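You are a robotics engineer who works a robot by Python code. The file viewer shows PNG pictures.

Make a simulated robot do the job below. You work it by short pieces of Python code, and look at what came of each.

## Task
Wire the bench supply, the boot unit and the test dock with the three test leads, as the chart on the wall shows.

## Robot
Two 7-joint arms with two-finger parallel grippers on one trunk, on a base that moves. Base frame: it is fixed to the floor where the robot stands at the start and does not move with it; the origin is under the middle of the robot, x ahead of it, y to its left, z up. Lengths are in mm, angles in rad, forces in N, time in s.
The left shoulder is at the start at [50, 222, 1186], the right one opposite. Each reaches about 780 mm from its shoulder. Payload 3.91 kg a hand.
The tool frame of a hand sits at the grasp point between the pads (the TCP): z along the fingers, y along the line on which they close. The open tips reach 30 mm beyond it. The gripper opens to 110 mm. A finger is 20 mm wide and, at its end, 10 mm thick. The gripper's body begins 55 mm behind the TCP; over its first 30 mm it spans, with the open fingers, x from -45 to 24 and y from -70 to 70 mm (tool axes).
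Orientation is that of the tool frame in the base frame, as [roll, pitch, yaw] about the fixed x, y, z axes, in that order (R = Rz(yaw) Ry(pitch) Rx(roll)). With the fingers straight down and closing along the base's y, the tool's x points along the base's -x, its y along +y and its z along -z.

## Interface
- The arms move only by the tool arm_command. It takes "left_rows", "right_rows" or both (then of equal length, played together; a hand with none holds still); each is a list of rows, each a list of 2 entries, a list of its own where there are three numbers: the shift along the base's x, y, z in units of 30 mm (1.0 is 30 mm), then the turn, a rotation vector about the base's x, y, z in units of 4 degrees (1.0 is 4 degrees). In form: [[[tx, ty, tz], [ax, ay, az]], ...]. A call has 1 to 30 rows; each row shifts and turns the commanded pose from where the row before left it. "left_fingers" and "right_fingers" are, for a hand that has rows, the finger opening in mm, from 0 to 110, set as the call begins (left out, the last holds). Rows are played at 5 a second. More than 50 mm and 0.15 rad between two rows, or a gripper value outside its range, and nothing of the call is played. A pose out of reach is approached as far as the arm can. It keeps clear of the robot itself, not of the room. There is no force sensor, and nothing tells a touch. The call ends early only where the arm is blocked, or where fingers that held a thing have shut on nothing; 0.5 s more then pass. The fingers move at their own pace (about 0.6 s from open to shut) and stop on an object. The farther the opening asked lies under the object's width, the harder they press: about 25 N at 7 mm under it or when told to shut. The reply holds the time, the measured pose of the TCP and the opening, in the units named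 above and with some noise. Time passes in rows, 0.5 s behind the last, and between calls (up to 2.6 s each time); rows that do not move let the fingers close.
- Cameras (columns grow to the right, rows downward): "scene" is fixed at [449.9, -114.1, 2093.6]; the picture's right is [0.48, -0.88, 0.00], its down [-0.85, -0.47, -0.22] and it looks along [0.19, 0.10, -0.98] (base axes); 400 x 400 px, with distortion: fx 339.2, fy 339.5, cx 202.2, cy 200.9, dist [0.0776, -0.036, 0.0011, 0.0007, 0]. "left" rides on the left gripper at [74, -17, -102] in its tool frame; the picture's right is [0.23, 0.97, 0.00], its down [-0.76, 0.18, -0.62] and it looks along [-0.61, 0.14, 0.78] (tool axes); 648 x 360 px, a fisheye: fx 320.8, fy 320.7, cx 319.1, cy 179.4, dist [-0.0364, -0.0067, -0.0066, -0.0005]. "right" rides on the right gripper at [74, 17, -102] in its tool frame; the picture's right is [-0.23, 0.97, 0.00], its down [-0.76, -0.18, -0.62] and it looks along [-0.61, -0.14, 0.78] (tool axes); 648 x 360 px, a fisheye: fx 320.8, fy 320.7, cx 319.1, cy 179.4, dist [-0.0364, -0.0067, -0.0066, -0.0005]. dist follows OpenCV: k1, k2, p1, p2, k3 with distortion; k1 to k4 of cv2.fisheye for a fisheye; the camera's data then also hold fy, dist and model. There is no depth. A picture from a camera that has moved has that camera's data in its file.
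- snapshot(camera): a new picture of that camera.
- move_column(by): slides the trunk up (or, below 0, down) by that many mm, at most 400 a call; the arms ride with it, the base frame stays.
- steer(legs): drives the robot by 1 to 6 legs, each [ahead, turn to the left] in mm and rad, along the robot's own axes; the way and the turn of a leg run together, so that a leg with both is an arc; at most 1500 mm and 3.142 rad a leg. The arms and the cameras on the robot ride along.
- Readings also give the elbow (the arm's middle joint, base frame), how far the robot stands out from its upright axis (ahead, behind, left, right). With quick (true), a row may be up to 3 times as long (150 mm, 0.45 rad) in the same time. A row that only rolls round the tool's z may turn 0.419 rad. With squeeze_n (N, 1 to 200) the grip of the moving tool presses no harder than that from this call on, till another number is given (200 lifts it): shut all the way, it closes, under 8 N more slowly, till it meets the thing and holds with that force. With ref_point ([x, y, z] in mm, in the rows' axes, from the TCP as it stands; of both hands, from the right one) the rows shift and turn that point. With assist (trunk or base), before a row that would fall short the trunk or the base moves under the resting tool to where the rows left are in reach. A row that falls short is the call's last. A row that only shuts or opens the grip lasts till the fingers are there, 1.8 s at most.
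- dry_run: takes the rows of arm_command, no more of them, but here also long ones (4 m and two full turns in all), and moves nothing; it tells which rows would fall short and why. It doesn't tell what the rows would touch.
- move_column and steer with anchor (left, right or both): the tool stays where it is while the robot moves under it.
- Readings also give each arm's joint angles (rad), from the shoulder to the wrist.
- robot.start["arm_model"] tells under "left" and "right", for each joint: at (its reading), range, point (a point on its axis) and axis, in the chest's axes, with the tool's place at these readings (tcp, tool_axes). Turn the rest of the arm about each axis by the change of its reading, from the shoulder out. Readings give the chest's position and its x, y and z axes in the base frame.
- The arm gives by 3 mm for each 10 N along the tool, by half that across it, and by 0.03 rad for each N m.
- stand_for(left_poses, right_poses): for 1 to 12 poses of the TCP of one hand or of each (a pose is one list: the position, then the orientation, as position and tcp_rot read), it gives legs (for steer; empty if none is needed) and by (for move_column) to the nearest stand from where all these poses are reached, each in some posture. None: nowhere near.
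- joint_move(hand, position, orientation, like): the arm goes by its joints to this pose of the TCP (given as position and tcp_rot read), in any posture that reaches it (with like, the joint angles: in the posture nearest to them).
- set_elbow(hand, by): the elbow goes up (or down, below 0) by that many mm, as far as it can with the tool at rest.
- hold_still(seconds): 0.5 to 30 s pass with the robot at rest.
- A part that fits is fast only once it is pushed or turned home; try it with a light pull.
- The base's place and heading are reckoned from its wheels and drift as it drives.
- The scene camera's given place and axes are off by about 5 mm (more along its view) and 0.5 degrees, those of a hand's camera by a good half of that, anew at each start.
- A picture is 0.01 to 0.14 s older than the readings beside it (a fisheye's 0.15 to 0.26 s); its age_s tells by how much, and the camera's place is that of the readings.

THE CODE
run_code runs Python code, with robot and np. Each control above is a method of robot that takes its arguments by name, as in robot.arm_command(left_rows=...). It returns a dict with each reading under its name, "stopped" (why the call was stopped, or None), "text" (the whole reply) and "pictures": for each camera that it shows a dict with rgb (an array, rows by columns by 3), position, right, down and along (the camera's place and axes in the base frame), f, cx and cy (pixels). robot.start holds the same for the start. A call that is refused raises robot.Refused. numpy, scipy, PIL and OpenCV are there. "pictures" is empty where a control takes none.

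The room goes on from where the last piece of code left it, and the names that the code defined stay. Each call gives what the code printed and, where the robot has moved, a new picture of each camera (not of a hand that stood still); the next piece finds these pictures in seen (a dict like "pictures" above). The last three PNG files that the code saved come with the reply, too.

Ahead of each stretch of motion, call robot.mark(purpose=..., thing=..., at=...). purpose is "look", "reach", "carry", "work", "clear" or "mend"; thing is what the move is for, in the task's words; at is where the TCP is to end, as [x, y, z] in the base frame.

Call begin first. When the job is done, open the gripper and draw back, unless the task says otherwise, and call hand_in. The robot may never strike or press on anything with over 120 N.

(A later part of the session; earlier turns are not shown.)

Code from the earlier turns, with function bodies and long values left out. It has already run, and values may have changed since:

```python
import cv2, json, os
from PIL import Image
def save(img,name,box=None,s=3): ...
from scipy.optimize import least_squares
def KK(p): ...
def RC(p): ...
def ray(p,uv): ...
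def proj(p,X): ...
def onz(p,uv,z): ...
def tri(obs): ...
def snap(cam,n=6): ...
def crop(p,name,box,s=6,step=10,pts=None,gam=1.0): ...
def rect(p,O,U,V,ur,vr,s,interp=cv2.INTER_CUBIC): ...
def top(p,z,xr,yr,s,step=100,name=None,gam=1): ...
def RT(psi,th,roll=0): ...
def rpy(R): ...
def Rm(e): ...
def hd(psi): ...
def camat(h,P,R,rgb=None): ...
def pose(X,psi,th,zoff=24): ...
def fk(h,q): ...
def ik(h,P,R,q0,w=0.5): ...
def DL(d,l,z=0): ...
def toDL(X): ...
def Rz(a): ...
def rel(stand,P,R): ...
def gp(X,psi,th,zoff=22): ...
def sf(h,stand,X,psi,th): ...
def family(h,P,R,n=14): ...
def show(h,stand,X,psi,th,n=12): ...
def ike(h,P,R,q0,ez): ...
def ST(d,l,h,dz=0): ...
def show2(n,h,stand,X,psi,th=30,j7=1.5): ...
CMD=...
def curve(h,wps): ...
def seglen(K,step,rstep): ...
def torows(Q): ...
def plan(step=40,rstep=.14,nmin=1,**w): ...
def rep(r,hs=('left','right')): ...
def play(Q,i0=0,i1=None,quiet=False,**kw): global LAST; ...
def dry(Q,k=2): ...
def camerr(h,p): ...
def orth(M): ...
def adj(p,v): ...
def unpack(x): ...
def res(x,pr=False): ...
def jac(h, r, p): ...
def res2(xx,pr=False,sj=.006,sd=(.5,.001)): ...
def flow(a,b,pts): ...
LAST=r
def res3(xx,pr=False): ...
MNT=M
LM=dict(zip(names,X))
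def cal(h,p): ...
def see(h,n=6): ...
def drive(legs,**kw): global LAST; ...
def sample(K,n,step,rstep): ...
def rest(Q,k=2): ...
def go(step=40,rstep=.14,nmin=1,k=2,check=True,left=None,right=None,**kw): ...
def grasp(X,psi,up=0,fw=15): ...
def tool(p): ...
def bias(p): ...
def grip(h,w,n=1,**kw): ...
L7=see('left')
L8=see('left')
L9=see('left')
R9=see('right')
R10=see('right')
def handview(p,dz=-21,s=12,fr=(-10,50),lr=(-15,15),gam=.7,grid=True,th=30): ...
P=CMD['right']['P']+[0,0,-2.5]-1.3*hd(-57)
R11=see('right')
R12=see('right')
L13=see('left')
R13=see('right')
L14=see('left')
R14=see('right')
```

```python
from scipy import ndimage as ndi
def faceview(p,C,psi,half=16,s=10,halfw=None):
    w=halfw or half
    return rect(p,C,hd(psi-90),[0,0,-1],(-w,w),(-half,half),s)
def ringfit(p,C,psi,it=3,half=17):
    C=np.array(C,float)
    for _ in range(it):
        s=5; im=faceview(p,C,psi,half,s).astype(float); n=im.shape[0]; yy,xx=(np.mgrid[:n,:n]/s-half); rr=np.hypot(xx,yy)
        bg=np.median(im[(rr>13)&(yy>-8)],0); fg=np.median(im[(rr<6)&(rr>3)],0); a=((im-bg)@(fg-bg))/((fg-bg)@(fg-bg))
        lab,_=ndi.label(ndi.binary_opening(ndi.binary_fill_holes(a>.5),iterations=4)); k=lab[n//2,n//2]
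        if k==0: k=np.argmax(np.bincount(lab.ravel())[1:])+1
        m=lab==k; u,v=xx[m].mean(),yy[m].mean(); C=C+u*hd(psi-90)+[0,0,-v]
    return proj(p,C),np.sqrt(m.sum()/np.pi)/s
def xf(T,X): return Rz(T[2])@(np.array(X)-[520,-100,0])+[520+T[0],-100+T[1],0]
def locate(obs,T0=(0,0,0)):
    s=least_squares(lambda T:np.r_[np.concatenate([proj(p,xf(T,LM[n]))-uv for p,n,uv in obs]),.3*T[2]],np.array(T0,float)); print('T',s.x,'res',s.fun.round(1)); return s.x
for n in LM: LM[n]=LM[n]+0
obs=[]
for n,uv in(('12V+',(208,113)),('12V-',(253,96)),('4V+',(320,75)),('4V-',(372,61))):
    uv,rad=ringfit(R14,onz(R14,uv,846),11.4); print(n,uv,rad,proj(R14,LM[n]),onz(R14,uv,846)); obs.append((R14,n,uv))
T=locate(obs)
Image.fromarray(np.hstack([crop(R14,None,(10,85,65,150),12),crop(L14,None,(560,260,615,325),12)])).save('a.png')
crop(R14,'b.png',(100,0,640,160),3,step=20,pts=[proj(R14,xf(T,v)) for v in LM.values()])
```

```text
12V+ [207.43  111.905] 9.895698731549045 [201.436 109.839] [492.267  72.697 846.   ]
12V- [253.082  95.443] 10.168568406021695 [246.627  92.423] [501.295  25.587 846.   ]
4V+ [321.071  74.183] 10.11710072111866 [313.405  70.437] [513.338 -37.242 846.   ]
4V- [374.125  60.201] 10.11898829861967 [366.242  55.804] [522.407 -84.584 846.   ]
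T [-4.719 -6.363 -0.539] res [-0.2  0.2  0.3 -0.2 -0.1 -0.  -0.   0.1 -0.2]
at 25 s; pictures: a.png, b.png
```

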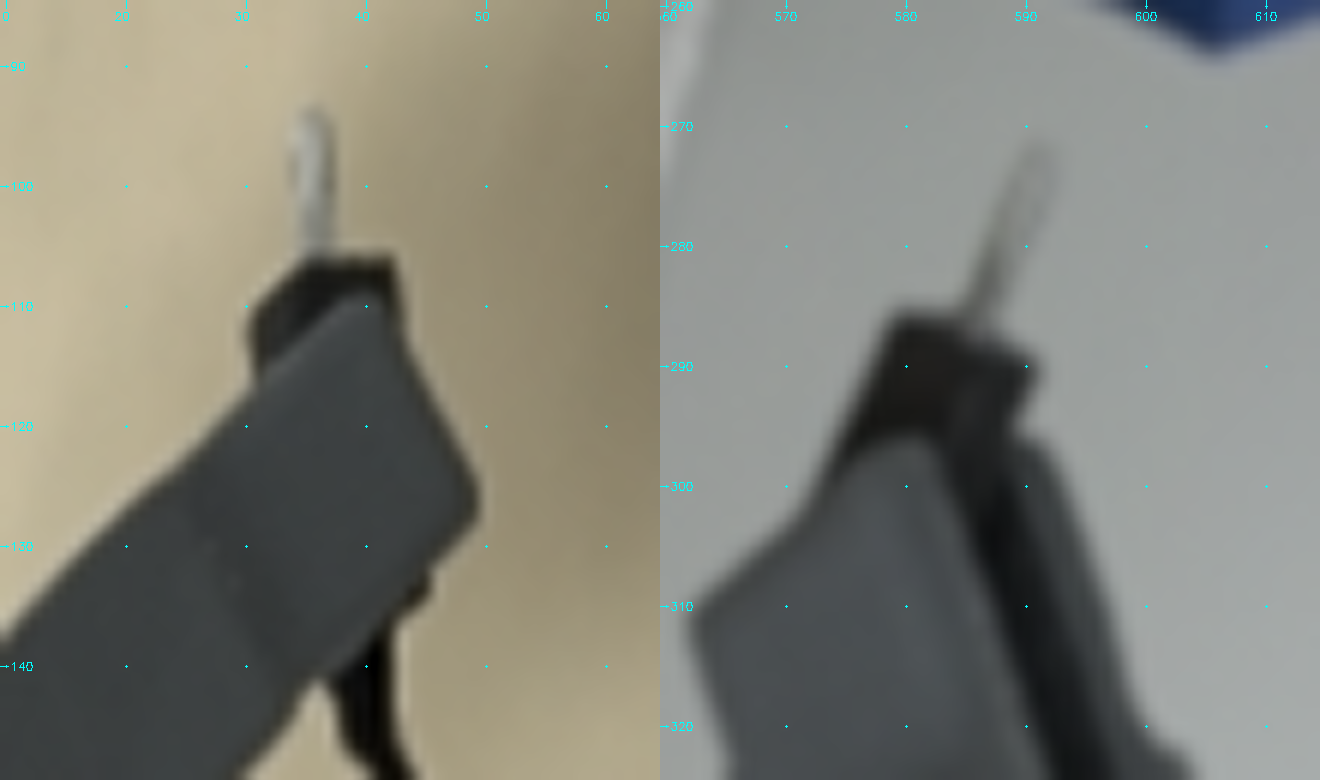

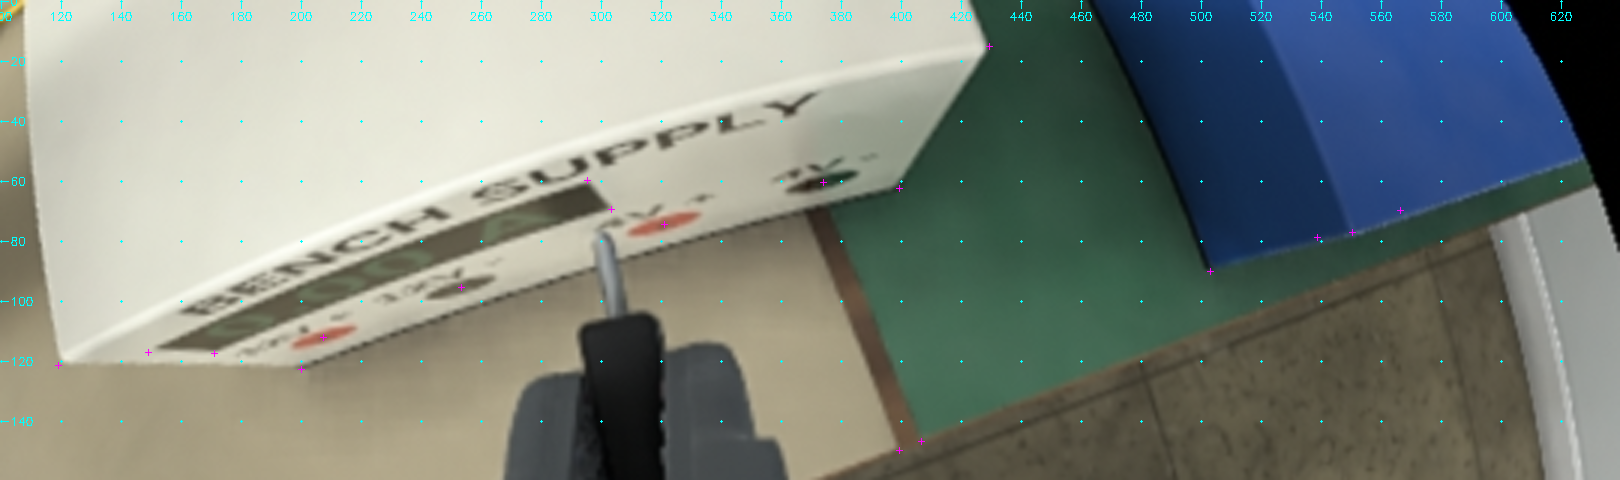

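```python
def hpix(h,f,l,dz=-21,th=30): return proj(adj(camat(h,np.zeros(3),RT(0,th)),MNT[h]),[f,l,dz])
def inhand(p,X,th=30): P,R=tool(p); return RT(0,th)@R.T@(X-P)
X,e=tri([(L14,hpix('left',43.1,0.05)),(R14,(35.6,93))]); print(inhand(L14,X),e)
X,e=tri([(L14,hpix('left',31,0.0)),(R14,(35.8,105))]); print(inhand(L14,X),e)
X,e=tri([(R14,hpix('right',43,-0.6)),(L14,(591.3,270.8))]); print(inhand(R14,X),e)
X,e=tri([(R14,hpix('right',30,-0.5)),(L14,(585.8,286))]); print(inhand(R14,X),e)
TIP={'left':np.array([43.5,0,-24.]),'right':np.array([43.5,0,-24.])}
def tcp_for(h,X,psi,th=30): return np.array(X)-RT(psi,th)@RT(0,30).T@TIP[h]
def cam_for(h,P,psi,th=30): return adj(camat(h,P,RT(psi,th)),MNT[h])
v=LM['4V-']-LM['12V+']; PS=np.degrees(np.arctan2(v[1],v[0]))+90; v=LM['bltFR']-LM['bltFL']; PB=np.degrees(np.arctan2(v[1],v[0]))+90; print(PS,PB)
J1=xf(T,LM['4V-']); J2=xf(T,LM['IN-']); ps,pb=PS+T[2],PB+T[2]
for back,up,dpsi,th in((15,0,0,30),(15,20,0,30),(15,0,10,30),(15,0,20,30),(15,0,0,45),(15,10,15,40)):
    P=tcp_for('right',J2-back*hd(pb)+[0,0,up],pb+dpsi,th); c=cam_for('right',P,pb+dpsi,th); uv=proj(c,J1); print(back,up,dpsi,th,uv,np.linalg.norm(uv-[319,179]),toDL(J1-c['position']))
P=tcp_for('left',J1-6*hd(ps),ps); print(P,proj(cam_for('left',P,ps),[J1,J2]))
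```

```text
[ 43.416  -0.165 -24.062] [-0.398  0.74  -0.564 -1.635]
[ 31.121  -0.215 -23.845] [-0.318  0.586 -0.347 -1.301]
[ 44.358   0.121 -26.803] [ 0.002 -0.413 -0.478  0.528]
[ 30.844   0.096 -26.034] [ 0.017 -0.634 -0.675  0.876]
11.43535369630277 17.28011426568655
15 0 0 30 [68.789 45.449] 283.6220352916935 [ 109.783  175.244 -146.055]
15 20 0 30 [85.874 48.903] 266.96977314462714 [ 109.783  175.244 -166.055]
15 0 10 30 [83.434  5.762] 292.40877096000116 [ 106.014  180.064 -146.055]
15 0 20 30 [104.333 -31.165] 300.417934658916 [ 101.465  184.158 -146.055]
15 0 0 45 [86.177 51.82 ] 265.2943465779949 [ 146.765  174.819 -133.494]
15 10 15 40 [116.012   0.211] 270.4989199710509 [ 128.086  188.412 -148.752]
[473.563 -93.823 870.838] [[332.616  51.506]
 [549.902 201.812]]
at 25 s; pictures: none, as the robot has not moved
```

```python
def rbias(h): return np.array(LAST[h+'_position'])-CMD[h]['P']
PL=tcp_for('left',J1-6*hd(ps),ps)-(bias(L14)[0]+rbias('left'))/2; PR=tcp_for('right',J2-14*hd(pb),pb)-(bias(R14)[0]+rbias('right'))/2
robot.mark(purpose='carry',thing='black test lead to 4V- and IN-',at=list(PL))
r=go(left=[((432,70,955),ps,30),(PL-25*hd(ps)+[0,8,8],ps,30),(PL,ps,30)],right=[((420,-160,950),pb,30),(PR-20*hd(pb)+[0,6,8],pb,30),(PR,pb,30)])
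L15=see('left',10); R15=see('right',10)
Image.fromarray(np.vstack([np.hstack([crop(L15,None,(295,30,375,100),9),crop(R15,None,(40,25,120,95),9)]),np.hstack([crop(L15,None,(510,180,590,250),9,gam=.7),crop(R15,None,(255,25,335,95),9,gam=.7)])])).save('a.png')
```

```text
t 28.0 stopped None base [17.5, 26.4, -0.225] chest [18.0, 24.6, 1185.1]
  left [473.0, -95.1, 871.2] err [ 1.3 -2.4 -0.8] [-0.1  -0.16 -0.72] w 10.9 q [ 1.43  0.04 -1.91  1.5  -2.19  1.43  2.03] elb [402.7, 156.9, 1136.1]
  right [451.2, -270.4, 870.7] err [-2.8 -4.9  1.2] [-0.16 -0.07 -0.29] w 11.2 q [ 1.63  0.85 -2.17  1.85 -2.14  0.61  0.83] elb [174.8, -456.5, 1182.0]
at 28 s; pictures: scene, right, left, a.png
```

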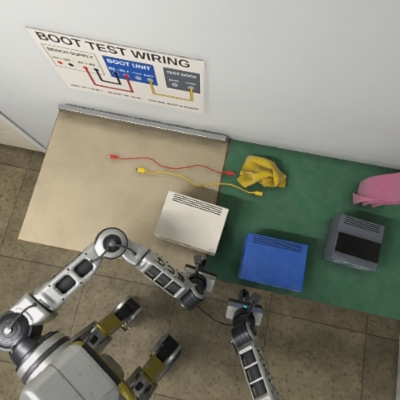

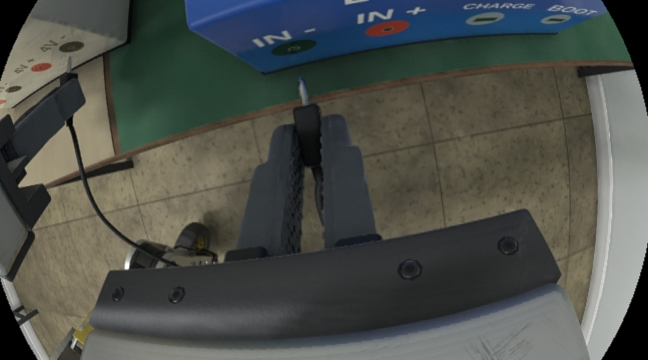

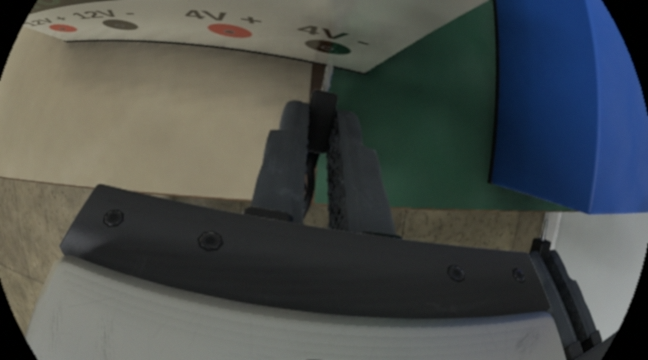

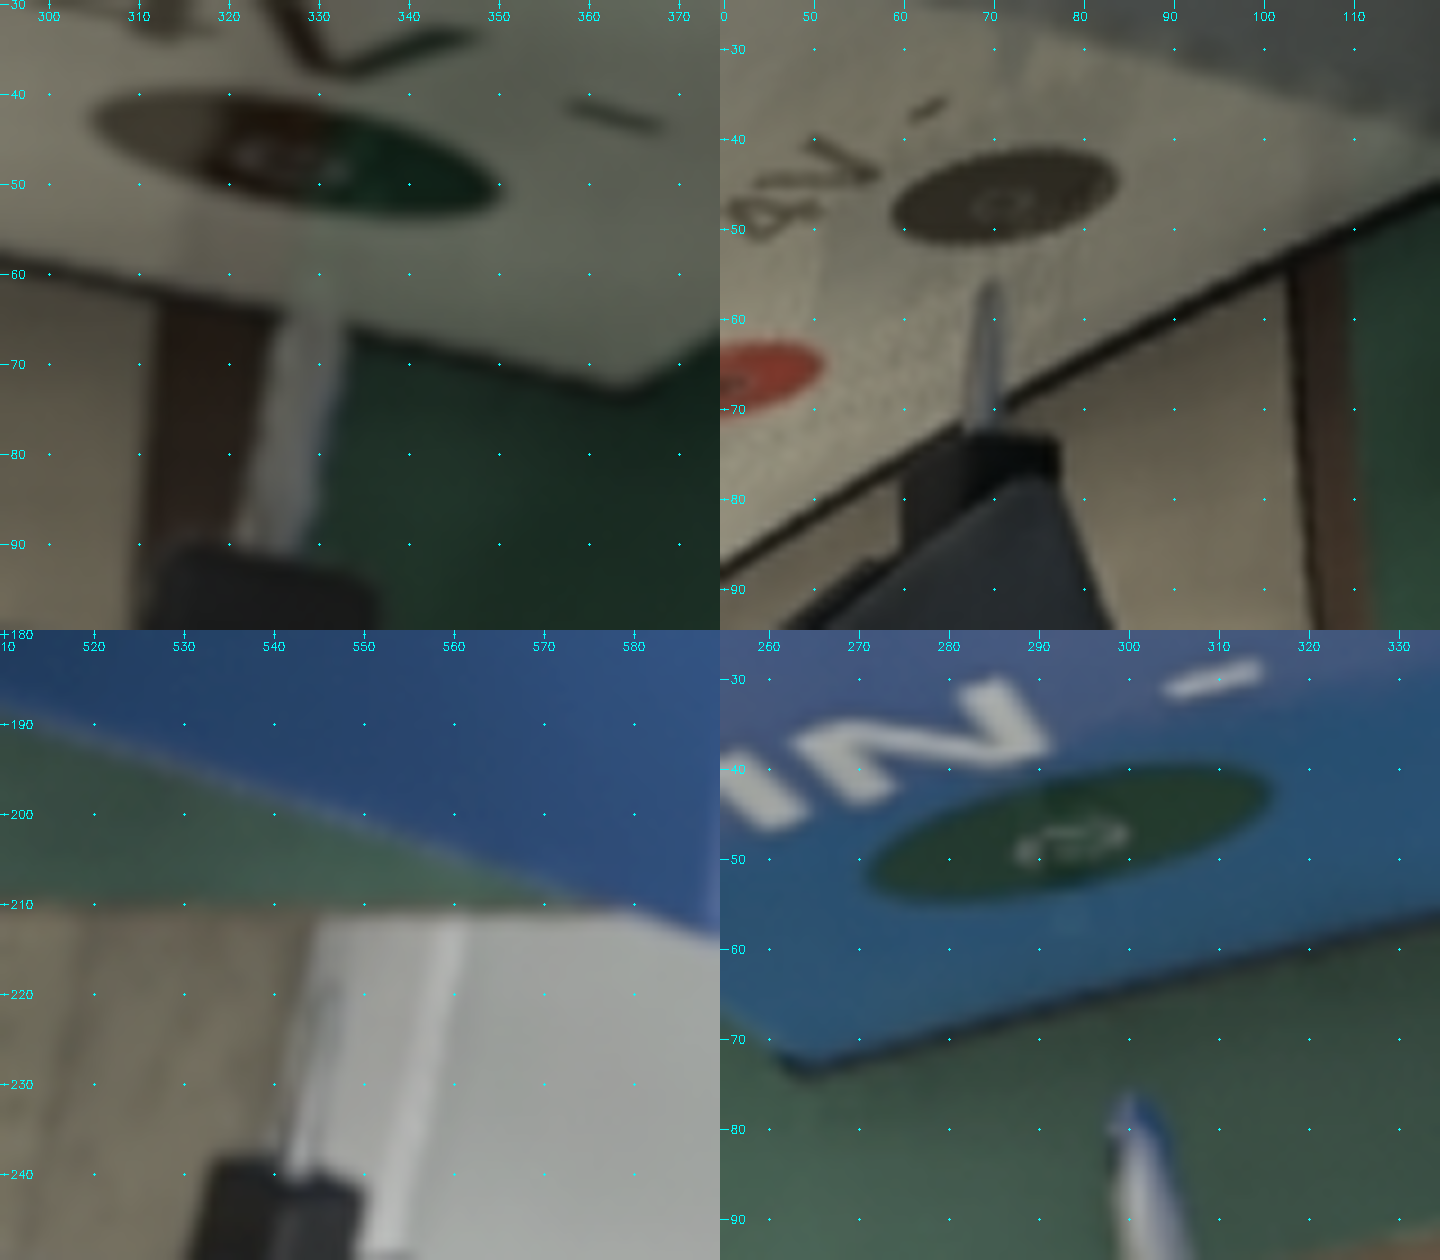

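```python
def offset(own,oth,J,psi,tip_own,tip_oth,ju=None):
    if ju is None: ju=[ringfit(p,J,psi)[0] for p in(own,oth)]
    X,e=tri([(own,ju[0]),(oth,ju[1])]); Y,e2=tri([(own,tip_own),(oth,tip_oth)])
    d=Rz(-psi)@(X-Y); print('jack',X,ju,e.round(1),'\ntip',Y,inhand(own,Y),e2.round(1),'\n jack-tip (fwd,left,up)',d); return X,Y,d
X,Y,d=offset(L15,R15,J1,ps,hpix('left',43.1,0.05),(69.75,55.1))
pts=np.array([onz(L15,ringfit(L15,xf(T,LM[n])+X-J1,ps)[0],X[2]) for n in('12V+','12V-','4V+','4V-')]); print(pts,np.linalg.norm(np.diff(pts,axis=0),axis=1)); v=pts[3]-pts[0]; print(np.degrees(np.arctan2(v[1],v[0]))+90, ps, bias(L15))
def sideview(p,X,psi,fr=(-45,15),zr=(-15,15),s=16,gam=.7):
    im=rect(p,X,hd(psi),[0,0,-1],fr,zr,s); im=(255*(im/255.)**gam).astype(np.uint8).copy()
    for f in range(fr[0],fr[1]+1,5):
        cv2.putText(im,str(f),(int((f-fr[0])*s)-8,12),0,.4,(0,255,255),1)
        for z in range(zr[0],zr[1]+1,5): cv2.drawMarker(im,(int((f-fr[0])*s),int((z-zr[0])*s)),(0,255,255) if z else (255,0,255),cv2.MARKER_CROSS,5,1)
    return im
def overview(p,X,psi,fr=(-45,15),lr=(-15,15),s=16,gam=.7):
    im=rect(p,X,hd(psi),hd(psi-90),fr,lr,s); im=(255*(im/255.)**gam).astype(np.uint8).copy()
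    for f in range(fr[0],fr[1]+1,5):
        cv2.putText(im,str(f),(int((f-fr[0])*s)-8,12),0,.4,(0,255,255),1)
        for z in range(lr[0],lr[1]+1,5): cv2.drawMarker(im,(int((f-fr[0])*s),int((z-lr[0])*s)),(0,255,255) if z else (255,0,255),cv2.MARKER_CROSS,5,1)
    return im
def onray(p,uv,X): d=ray(p,uv); return p['position']+d*((X-p['position'])@d)
def both(own,oth,X,psi,name='a.png',ju=None,**kw):
    if ju is None: ju=[ringfit(p,X,psi)[0] for p in(own,oth)]
    im=np.vstack([overview(own,onray(own,ju[0],X),psi,**kw),sideview(oth,onray(oth,ju[1],X),psi,**kw)])
    if name: Image.fromarray(im).save(name)
    return im
both(L15,R15,X,ps,s=20)
Image.fromarray(faceview(R15,J2+85*hd(pb-90),pb,35,7,110)).save('b.png')
```

```text
jack [524.477 -82.73  844.518] [array([328.613,  47.161]), array([70.979, 46.54 ])] [-0.3  0.7 -0.3 -1.2] 
tip [516.987 -86.449 846.846] [ 43.573  -0.242 -24.445] [-0.3  0.6 -0.2 -1.1] 
 jack-tip (fwd,left,up) [ 8.058  2.236 -2.328]
[[494.764  75.407 844.518]
 [503.782  28.099 844.518]
 [515.772 -35.131 844.518]
 [524.856 -82.725 844.518]] [48.159 64.357 48.454]
10.774572917812051 10.896661250711405 (array([ 2.3  , -1.176, -0.709]), array([-0.024, -0.054, -0.703]))
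at 28 s; pictures: a.png, b.png
```

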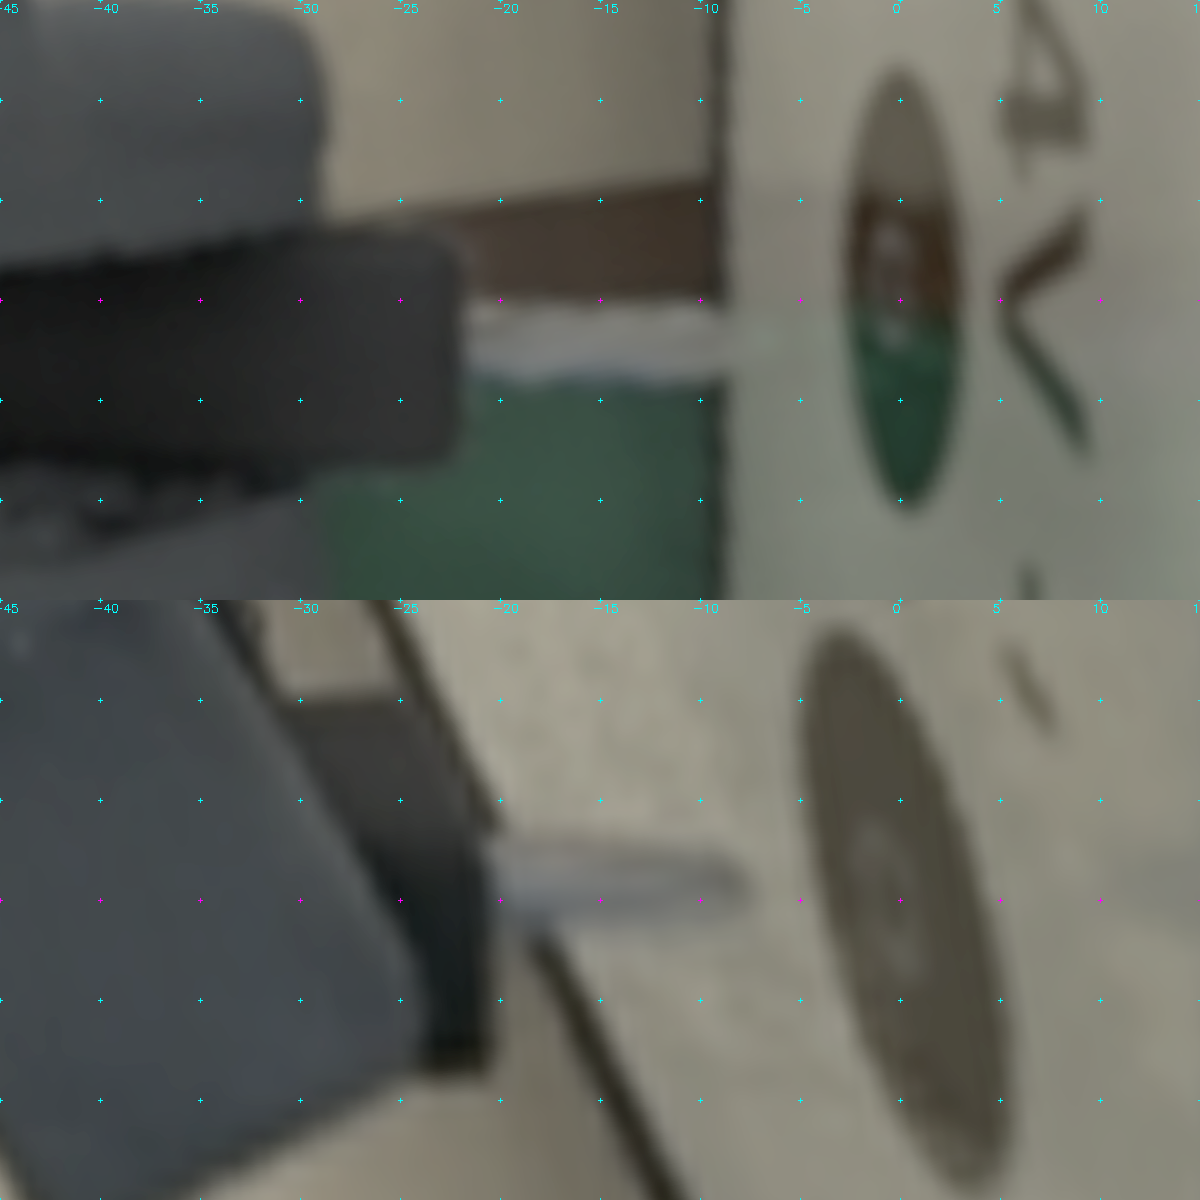

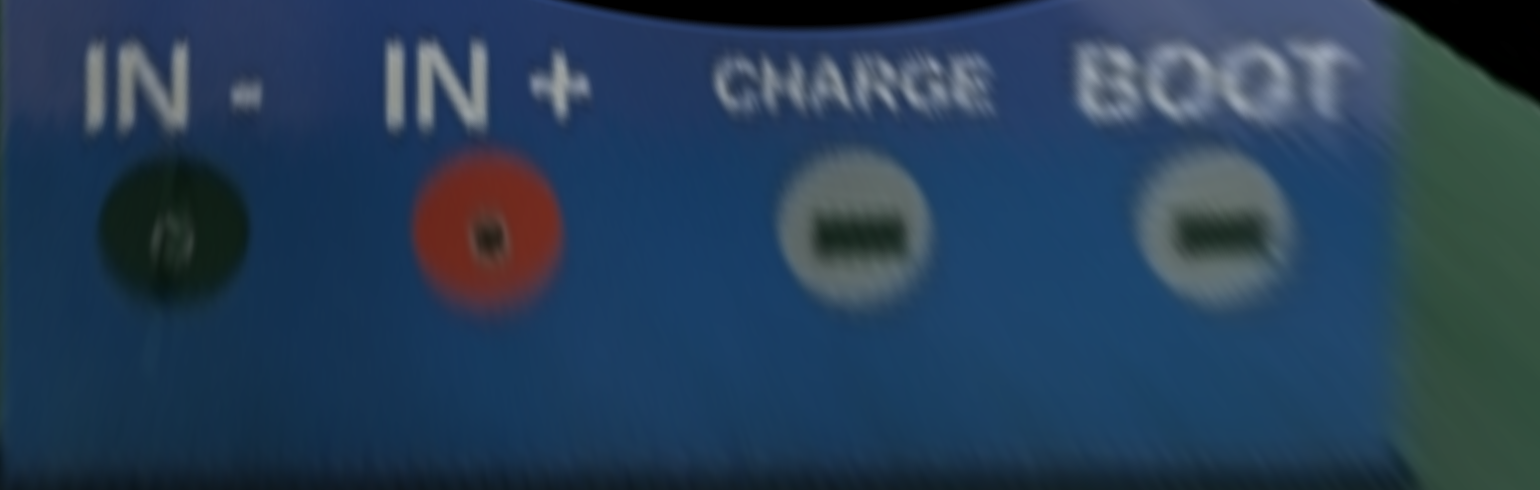

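```python
ringfit0=ringfit
def ringfit(p,C,psi,coarse=True,it=3):
    C=np.array(C,float); n=hd(psi)
    if coarse:
        uv,_=ringfit0(p,C,psi); d=ray(p,uv); C=p['position']+d*((C-p['position'])@n)/(d@n)
    img=p['rgb'].astype(np.float32); U=hd(psi-90); V=np.array([0,0,1.]); an=np.radians(np.arange(0,360,4)); rr=np.arange(8,13.6,.1)
    for _ in range(it):
        dirs=np.cos(an)[:,None]*U+np.sin(an)[:,None]*V
        m=proj(p,C+rr[None,:,None]*dirs[:,None,:])
        pr=np.stack([ndi.map_coordinates(img[...,c],[m[...,1],m[...,0]],order=3) for c in range(3)],-1)
        g=np.linalg.norm(ndi.gaussian_filter1d(ndi.gaussian_filter1d(pr,1,axis=0,mode='wrap'),3,axis=1,order=1,mode='nearest'),axis=2)
        r=rr[g.argmax(1)]; xy=np.c_[r*np.cos(an),r*np.sin(an)]; w=np.sqrt(g.max(1)/g.max())
        s=least_squares(lambda v:w*(np.hypot(xy[:,0]-v[0],xy[:,1]-v[1])-v[2]),[0,0,10.8],loss='cauchy',f_scale=.15); C=C+s.x[0]*U+s.x[1]*V
    return proj(p,C),s.x[2]
X,Y,d=offset(L15,R15,J1,ps,hpix('left',43.1,0.05),(69.75,55.1))
print([ringfit(p,J1,ps)[1] for p in(L15,R15)])
both(L15,R15,X,ps,s=20);
```

```text
jack [524.521 -82.122 843.896] [array([327.256,  46.984]), array([71.067, 46.599])] [-0.3  0.6 -0.2 -1. ] 
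tip [516.987 -86.449 846.846] [ 43.573  -0.242 -24.445] [-0.3  0.6 -0.2 -1.1] 
 jack-tip (fwd,left,up) [ 8.216  2.824 -2.95 ]
[np.float64(10.14007440523043), np.float64(10.82324907857336)]
at 28 s; pictures: a.png
```

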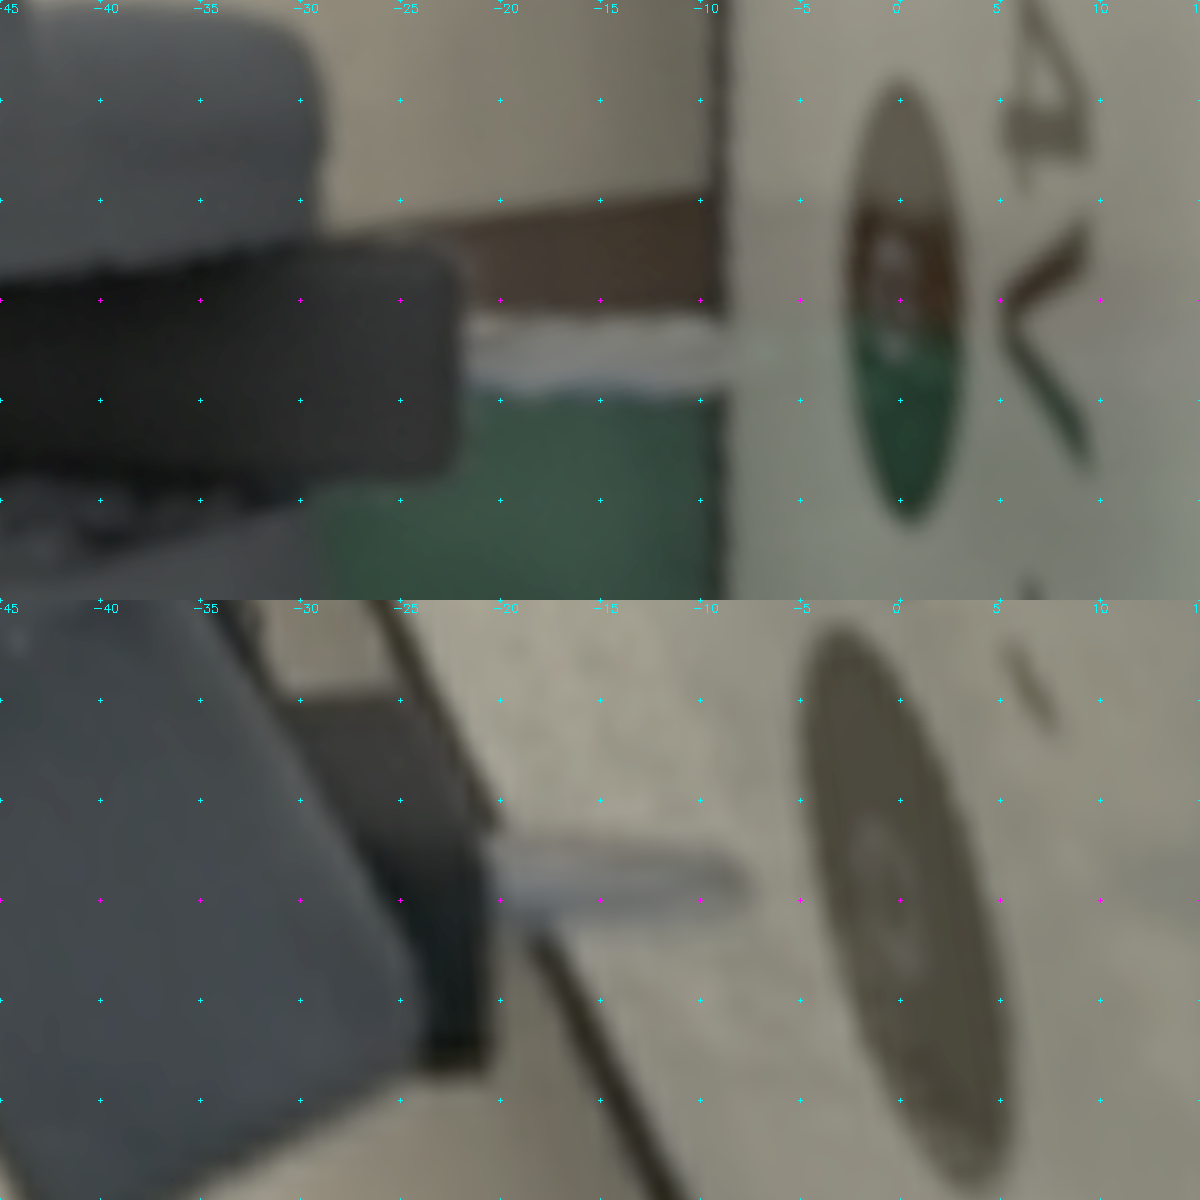

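```python
def nudge(h,psi,f,l=0,u=0,dpsi=0,dth=0,droll=0):
    a=CMD[h]['a']; t=RT(0,30).T@TIP[h]; tip=CMD[h]['P']+RT(*a)@t+Rz(psi)@[f,l,u]; a2=a+[dpsi,dth,droll]
    return (tip-RT(*a2)@t,*a2)
ps=10.8
w=nudge('left',ps,6.2,2.8,-2.95,.6,.5)
robot.mark(purpose='work',thing='black test lead into 4V-',at=list(w[0]+16*hd(ps)))
r=go(left=[w],nmin=2)
L16=see('left',10); R16=see('right',10)
X,Y,d=offset(L16,R16,X,ps,hpix('left',43.1,0.05),proj(R16,X-2*hd(ps))+[.2,1])
both(L16,R16,X,ps,s=20);
```

```text
t 29.1 stopped None base [17.5, 26.4, -0.225] chest [18.1, 24.8, 1185.1]
  left [479.9, -92.0, 867.2] err [ 2.7 -2.7 -1.4] [-0.04  0.07 -0.28] w 10.9 q [ 1.43  0.04 -1.92  1.48 -2.2   1.42  2.04] elb [403.9, 157.8, 1132.0]
  right [451.0, -270.2, 870.9] err [-3.  -4.7  1.4] [-0.16 -0.07 -0.29] w 11.2 q [ 1.63  0.85 -2.17  1.85 -2.14  0.61  0.83] elb [174.8, -456.5, 1182.0]
jack [524.248 -81.333 842.767] [array([332.876,  59.972]), array([71.336, 46.522])] [-0.   0.1 -0.  -0.1] 
tip [522.51  -80.993 842.497] [ 44.052  -0.408 -25.574] [-0.1  0.2 -0.1 -0.4] 
 jack-tip (fwd,left,up) [ 1.643 -0.659  0.27 ]
at 29 s; pictures: scene, left, a.png
```

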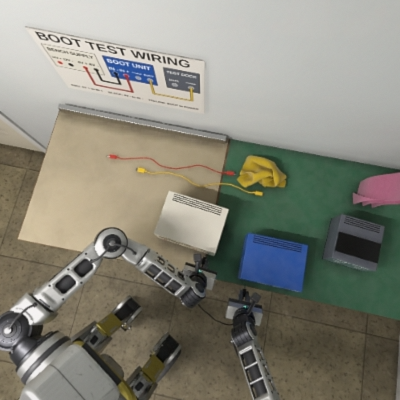

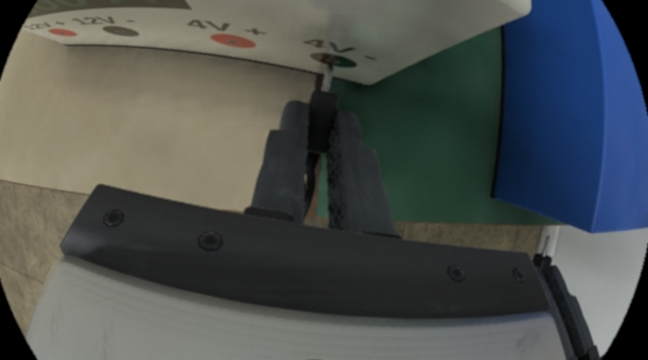

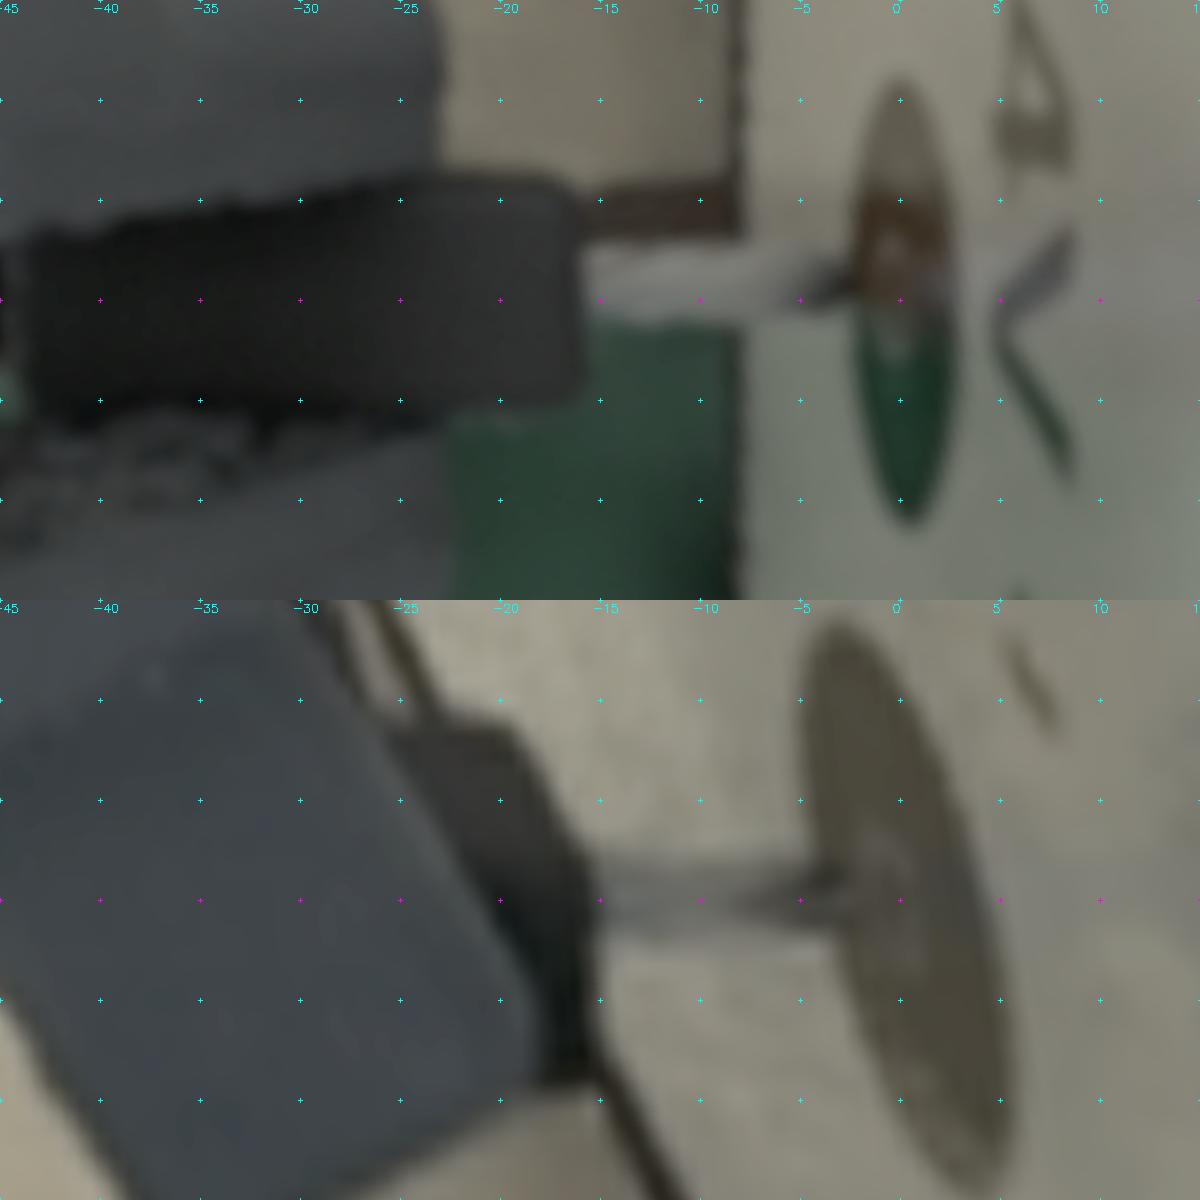

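```python
r=go(left=[nudge('left',ps,1,-.8,.45),nudge('left',ps,8.5,-.8,.45)],step=4)
L17=see('left',10); R17=see('right',10)
ju_o=ringfit(R16,X,ps)[0]
def jfrom(p,ref,X,psi,dl):  # jack pixel from a neighbouring ring
    uv,_=ringfit(p,X+dl*hd(psi+90),psi); N=onz(p,uv,X[2]); return proj(p,N-dl*hd(psi+90))
print(jfrom(L16,None,X,ps,48.6),ringfit(L16,X,ps)[0])
both(L17,R17,X,ps,s=20,ju=[jfrom(L17,None,X,ps,48.6),ju_o]);
```

```text
t 30.4 stopped None base [17.5, 26.4, -0.225] chest [17.9, 24.7, 1185.0]
  left [484.4, -90.8, 867.3] err [-1.3 -2.3 -1.8] [-0.07  0.47 -0.25] w 10.9 q [ 1.43  0.05 -1.91  1.46 -2.19  1.41  2.01] elb [401.5, 161.7, 1134.9]
  right [450.9, -270.2, 870.9] err [-3.1 -4.7  1.4] [-0.13 -0.18 -0.29] w 11.2 q [ 1.63  0.85 -2.17  1.85 -2.14  0.61  0.83] elb [174.8, -456.5, 1182.0]
[333.083  59.579] [332.886  59.979]
at 30 s; pictures: scene, left, a.png
```

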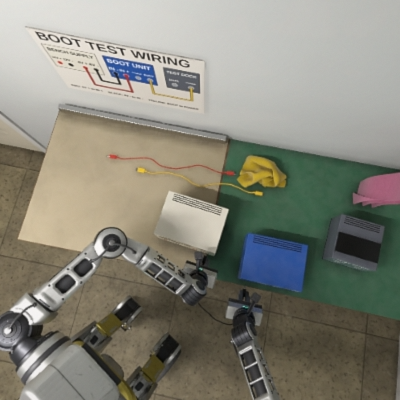

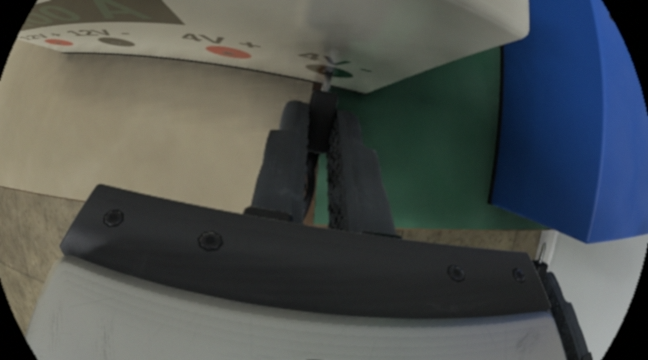

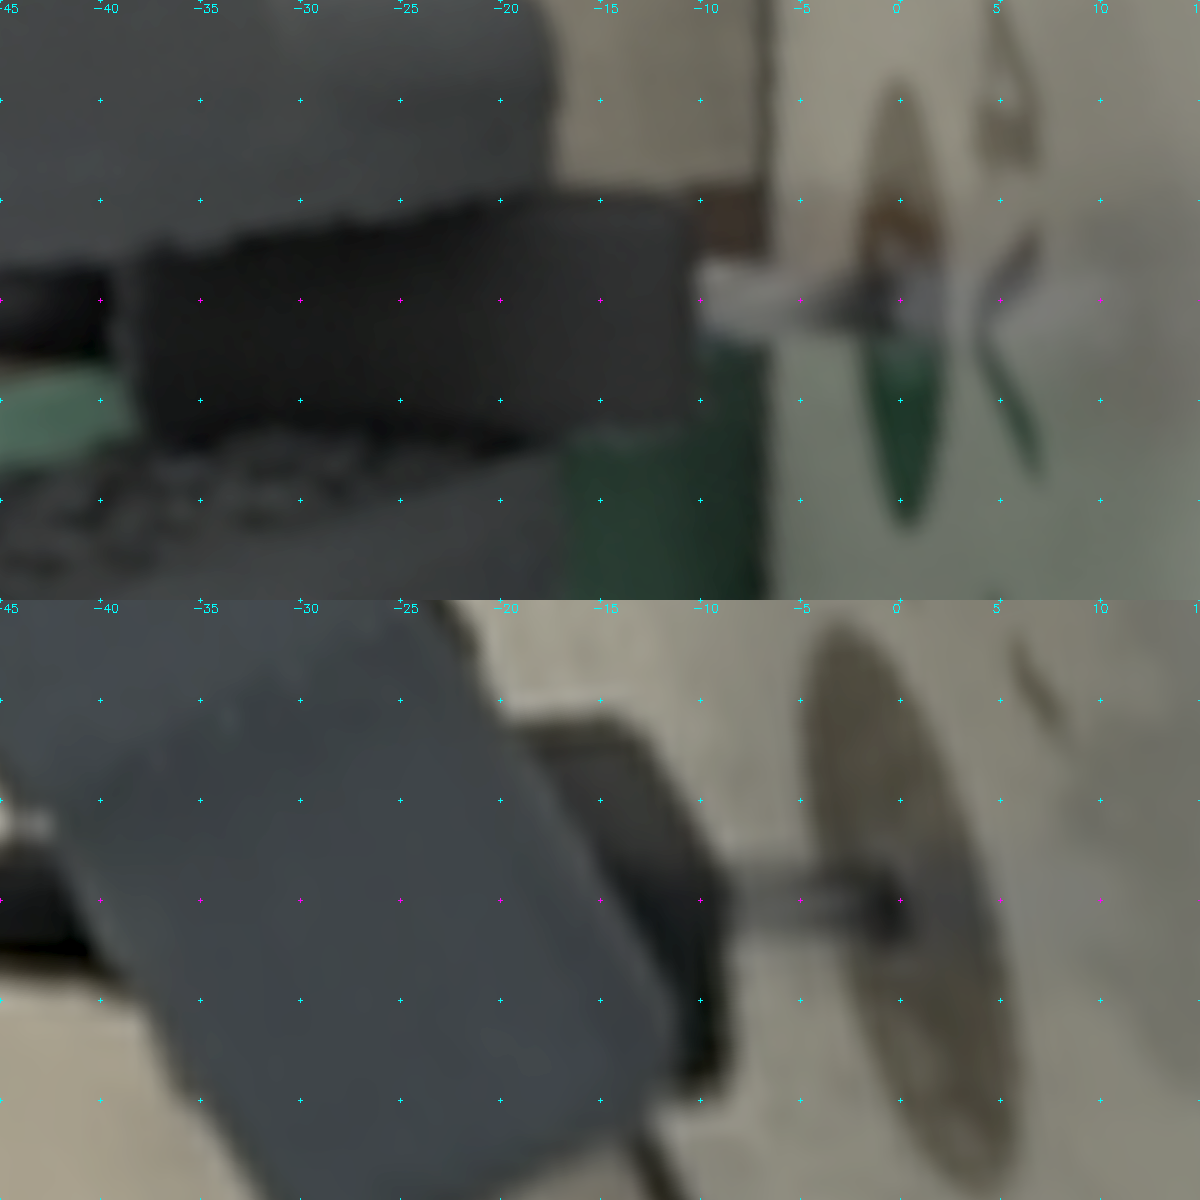

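```python
r=go(left=[nudge('left',ps,12.5,0,0.2)],step=4)
L18=see('left',10); R18=see('right',10)
both(L18,R18,X,ps,s=20,ju=[jfrom(L18,None,X,ps,48.6),ju_o]);
print(flow(R16,R18,[(42,66),(128,40),(385,28)]))
```

```text
t 31.9 stopped None base [17.6, 26.4, -0.225] chest [18.0, 24.8, 1184.4]
  left [494.7, -88.6, 869.4] err [-3.3 -2.4  0.1] [ 0.01  0.84 -0.22] w 10.9 q [ 1.43  0.05 -1.9   1.44 -2.18  1.4   1.98] elb [403.5, 161.3, 1135.1]
  right [450.3, -268.3, 872.0] err [-3.7 -2.8  2.5] [-0.13 -0.18 -0.29] w 11.2 q [ 1.63  0.85 -2.17  1.85 -2.14  0.61  0.83] elb [174.8, -456.5, 1182.0]
[[-10.079  -9.844]
 [  0.405  -0.691]
 [  0.417  -0.921]]
at 32 s; pictures: scene, left, a.png
```

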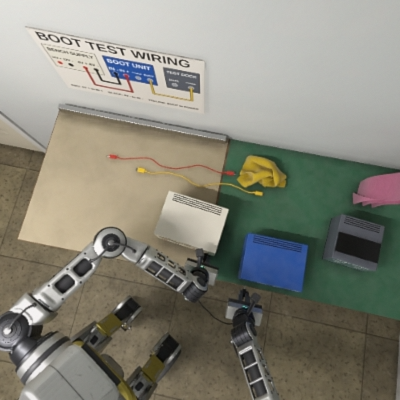

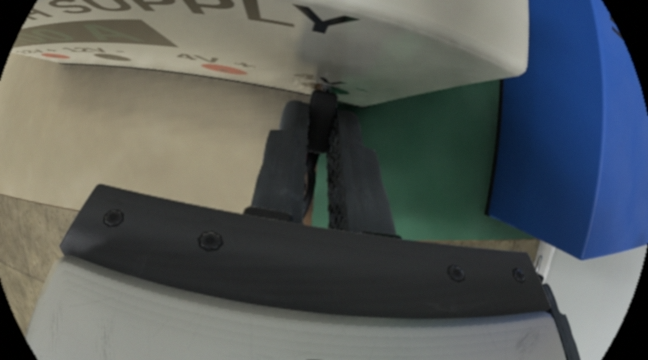

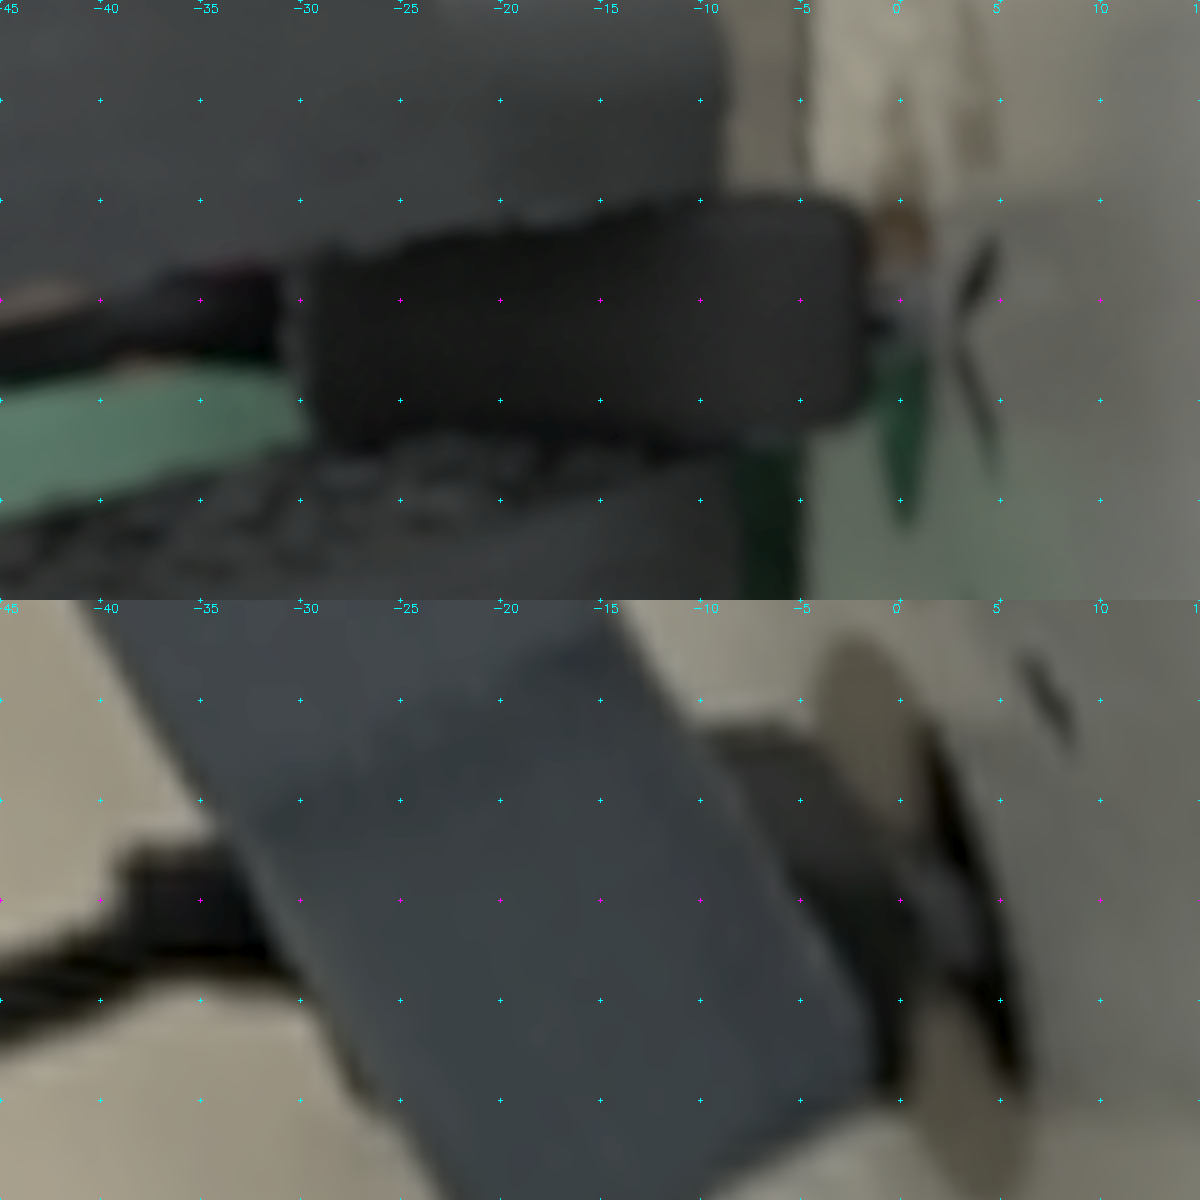

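```python
r=go(left=[nudge('left',ps,3,0,0)],step=3)
L19=see('left',10); R19=see('right',10)
both(L19,R19,X,ps,s=20,ju=[jfrom(L19,None,X,ps,48.6),ju_o]);
print(flow(R16,R19,[(128,40),(385,28)]),flow(L18,L19,[(225,69),(325,92),(315,151)]))
```

```text
t 32.6 stopped None base [17.5, 26.4, -0.225] chest [17.7, 24.8, 1184.5]
  left [495.5, -89.2, 868.2] err [-5.4 -3.6 -1.1] [ 0.12  0.8  -0.34] w 10.9 q [ 1.43  0.06 -1.9   1.43 -2.17  1.39  1.97] elb [403.5, 161.3, 1135.1]
  right [450.1, -268.4, 872.3] err [-3.9 -2.9  2.8] [-0.13 -0.18 -0.29] w 11.2 q [ 1.63  0.85 -2.17  1.85 -2.15  0.61  0.83] elb [174.8, -456.5, 1182.0]
[[ 0.687 -0.73 ]
 [ 0.349 -1.028]] [[-0.999  3.448]
 [ 0.949 -0.989]
 [-0.085  0.037]]
at 33 s; pictures: scene, a.png
```

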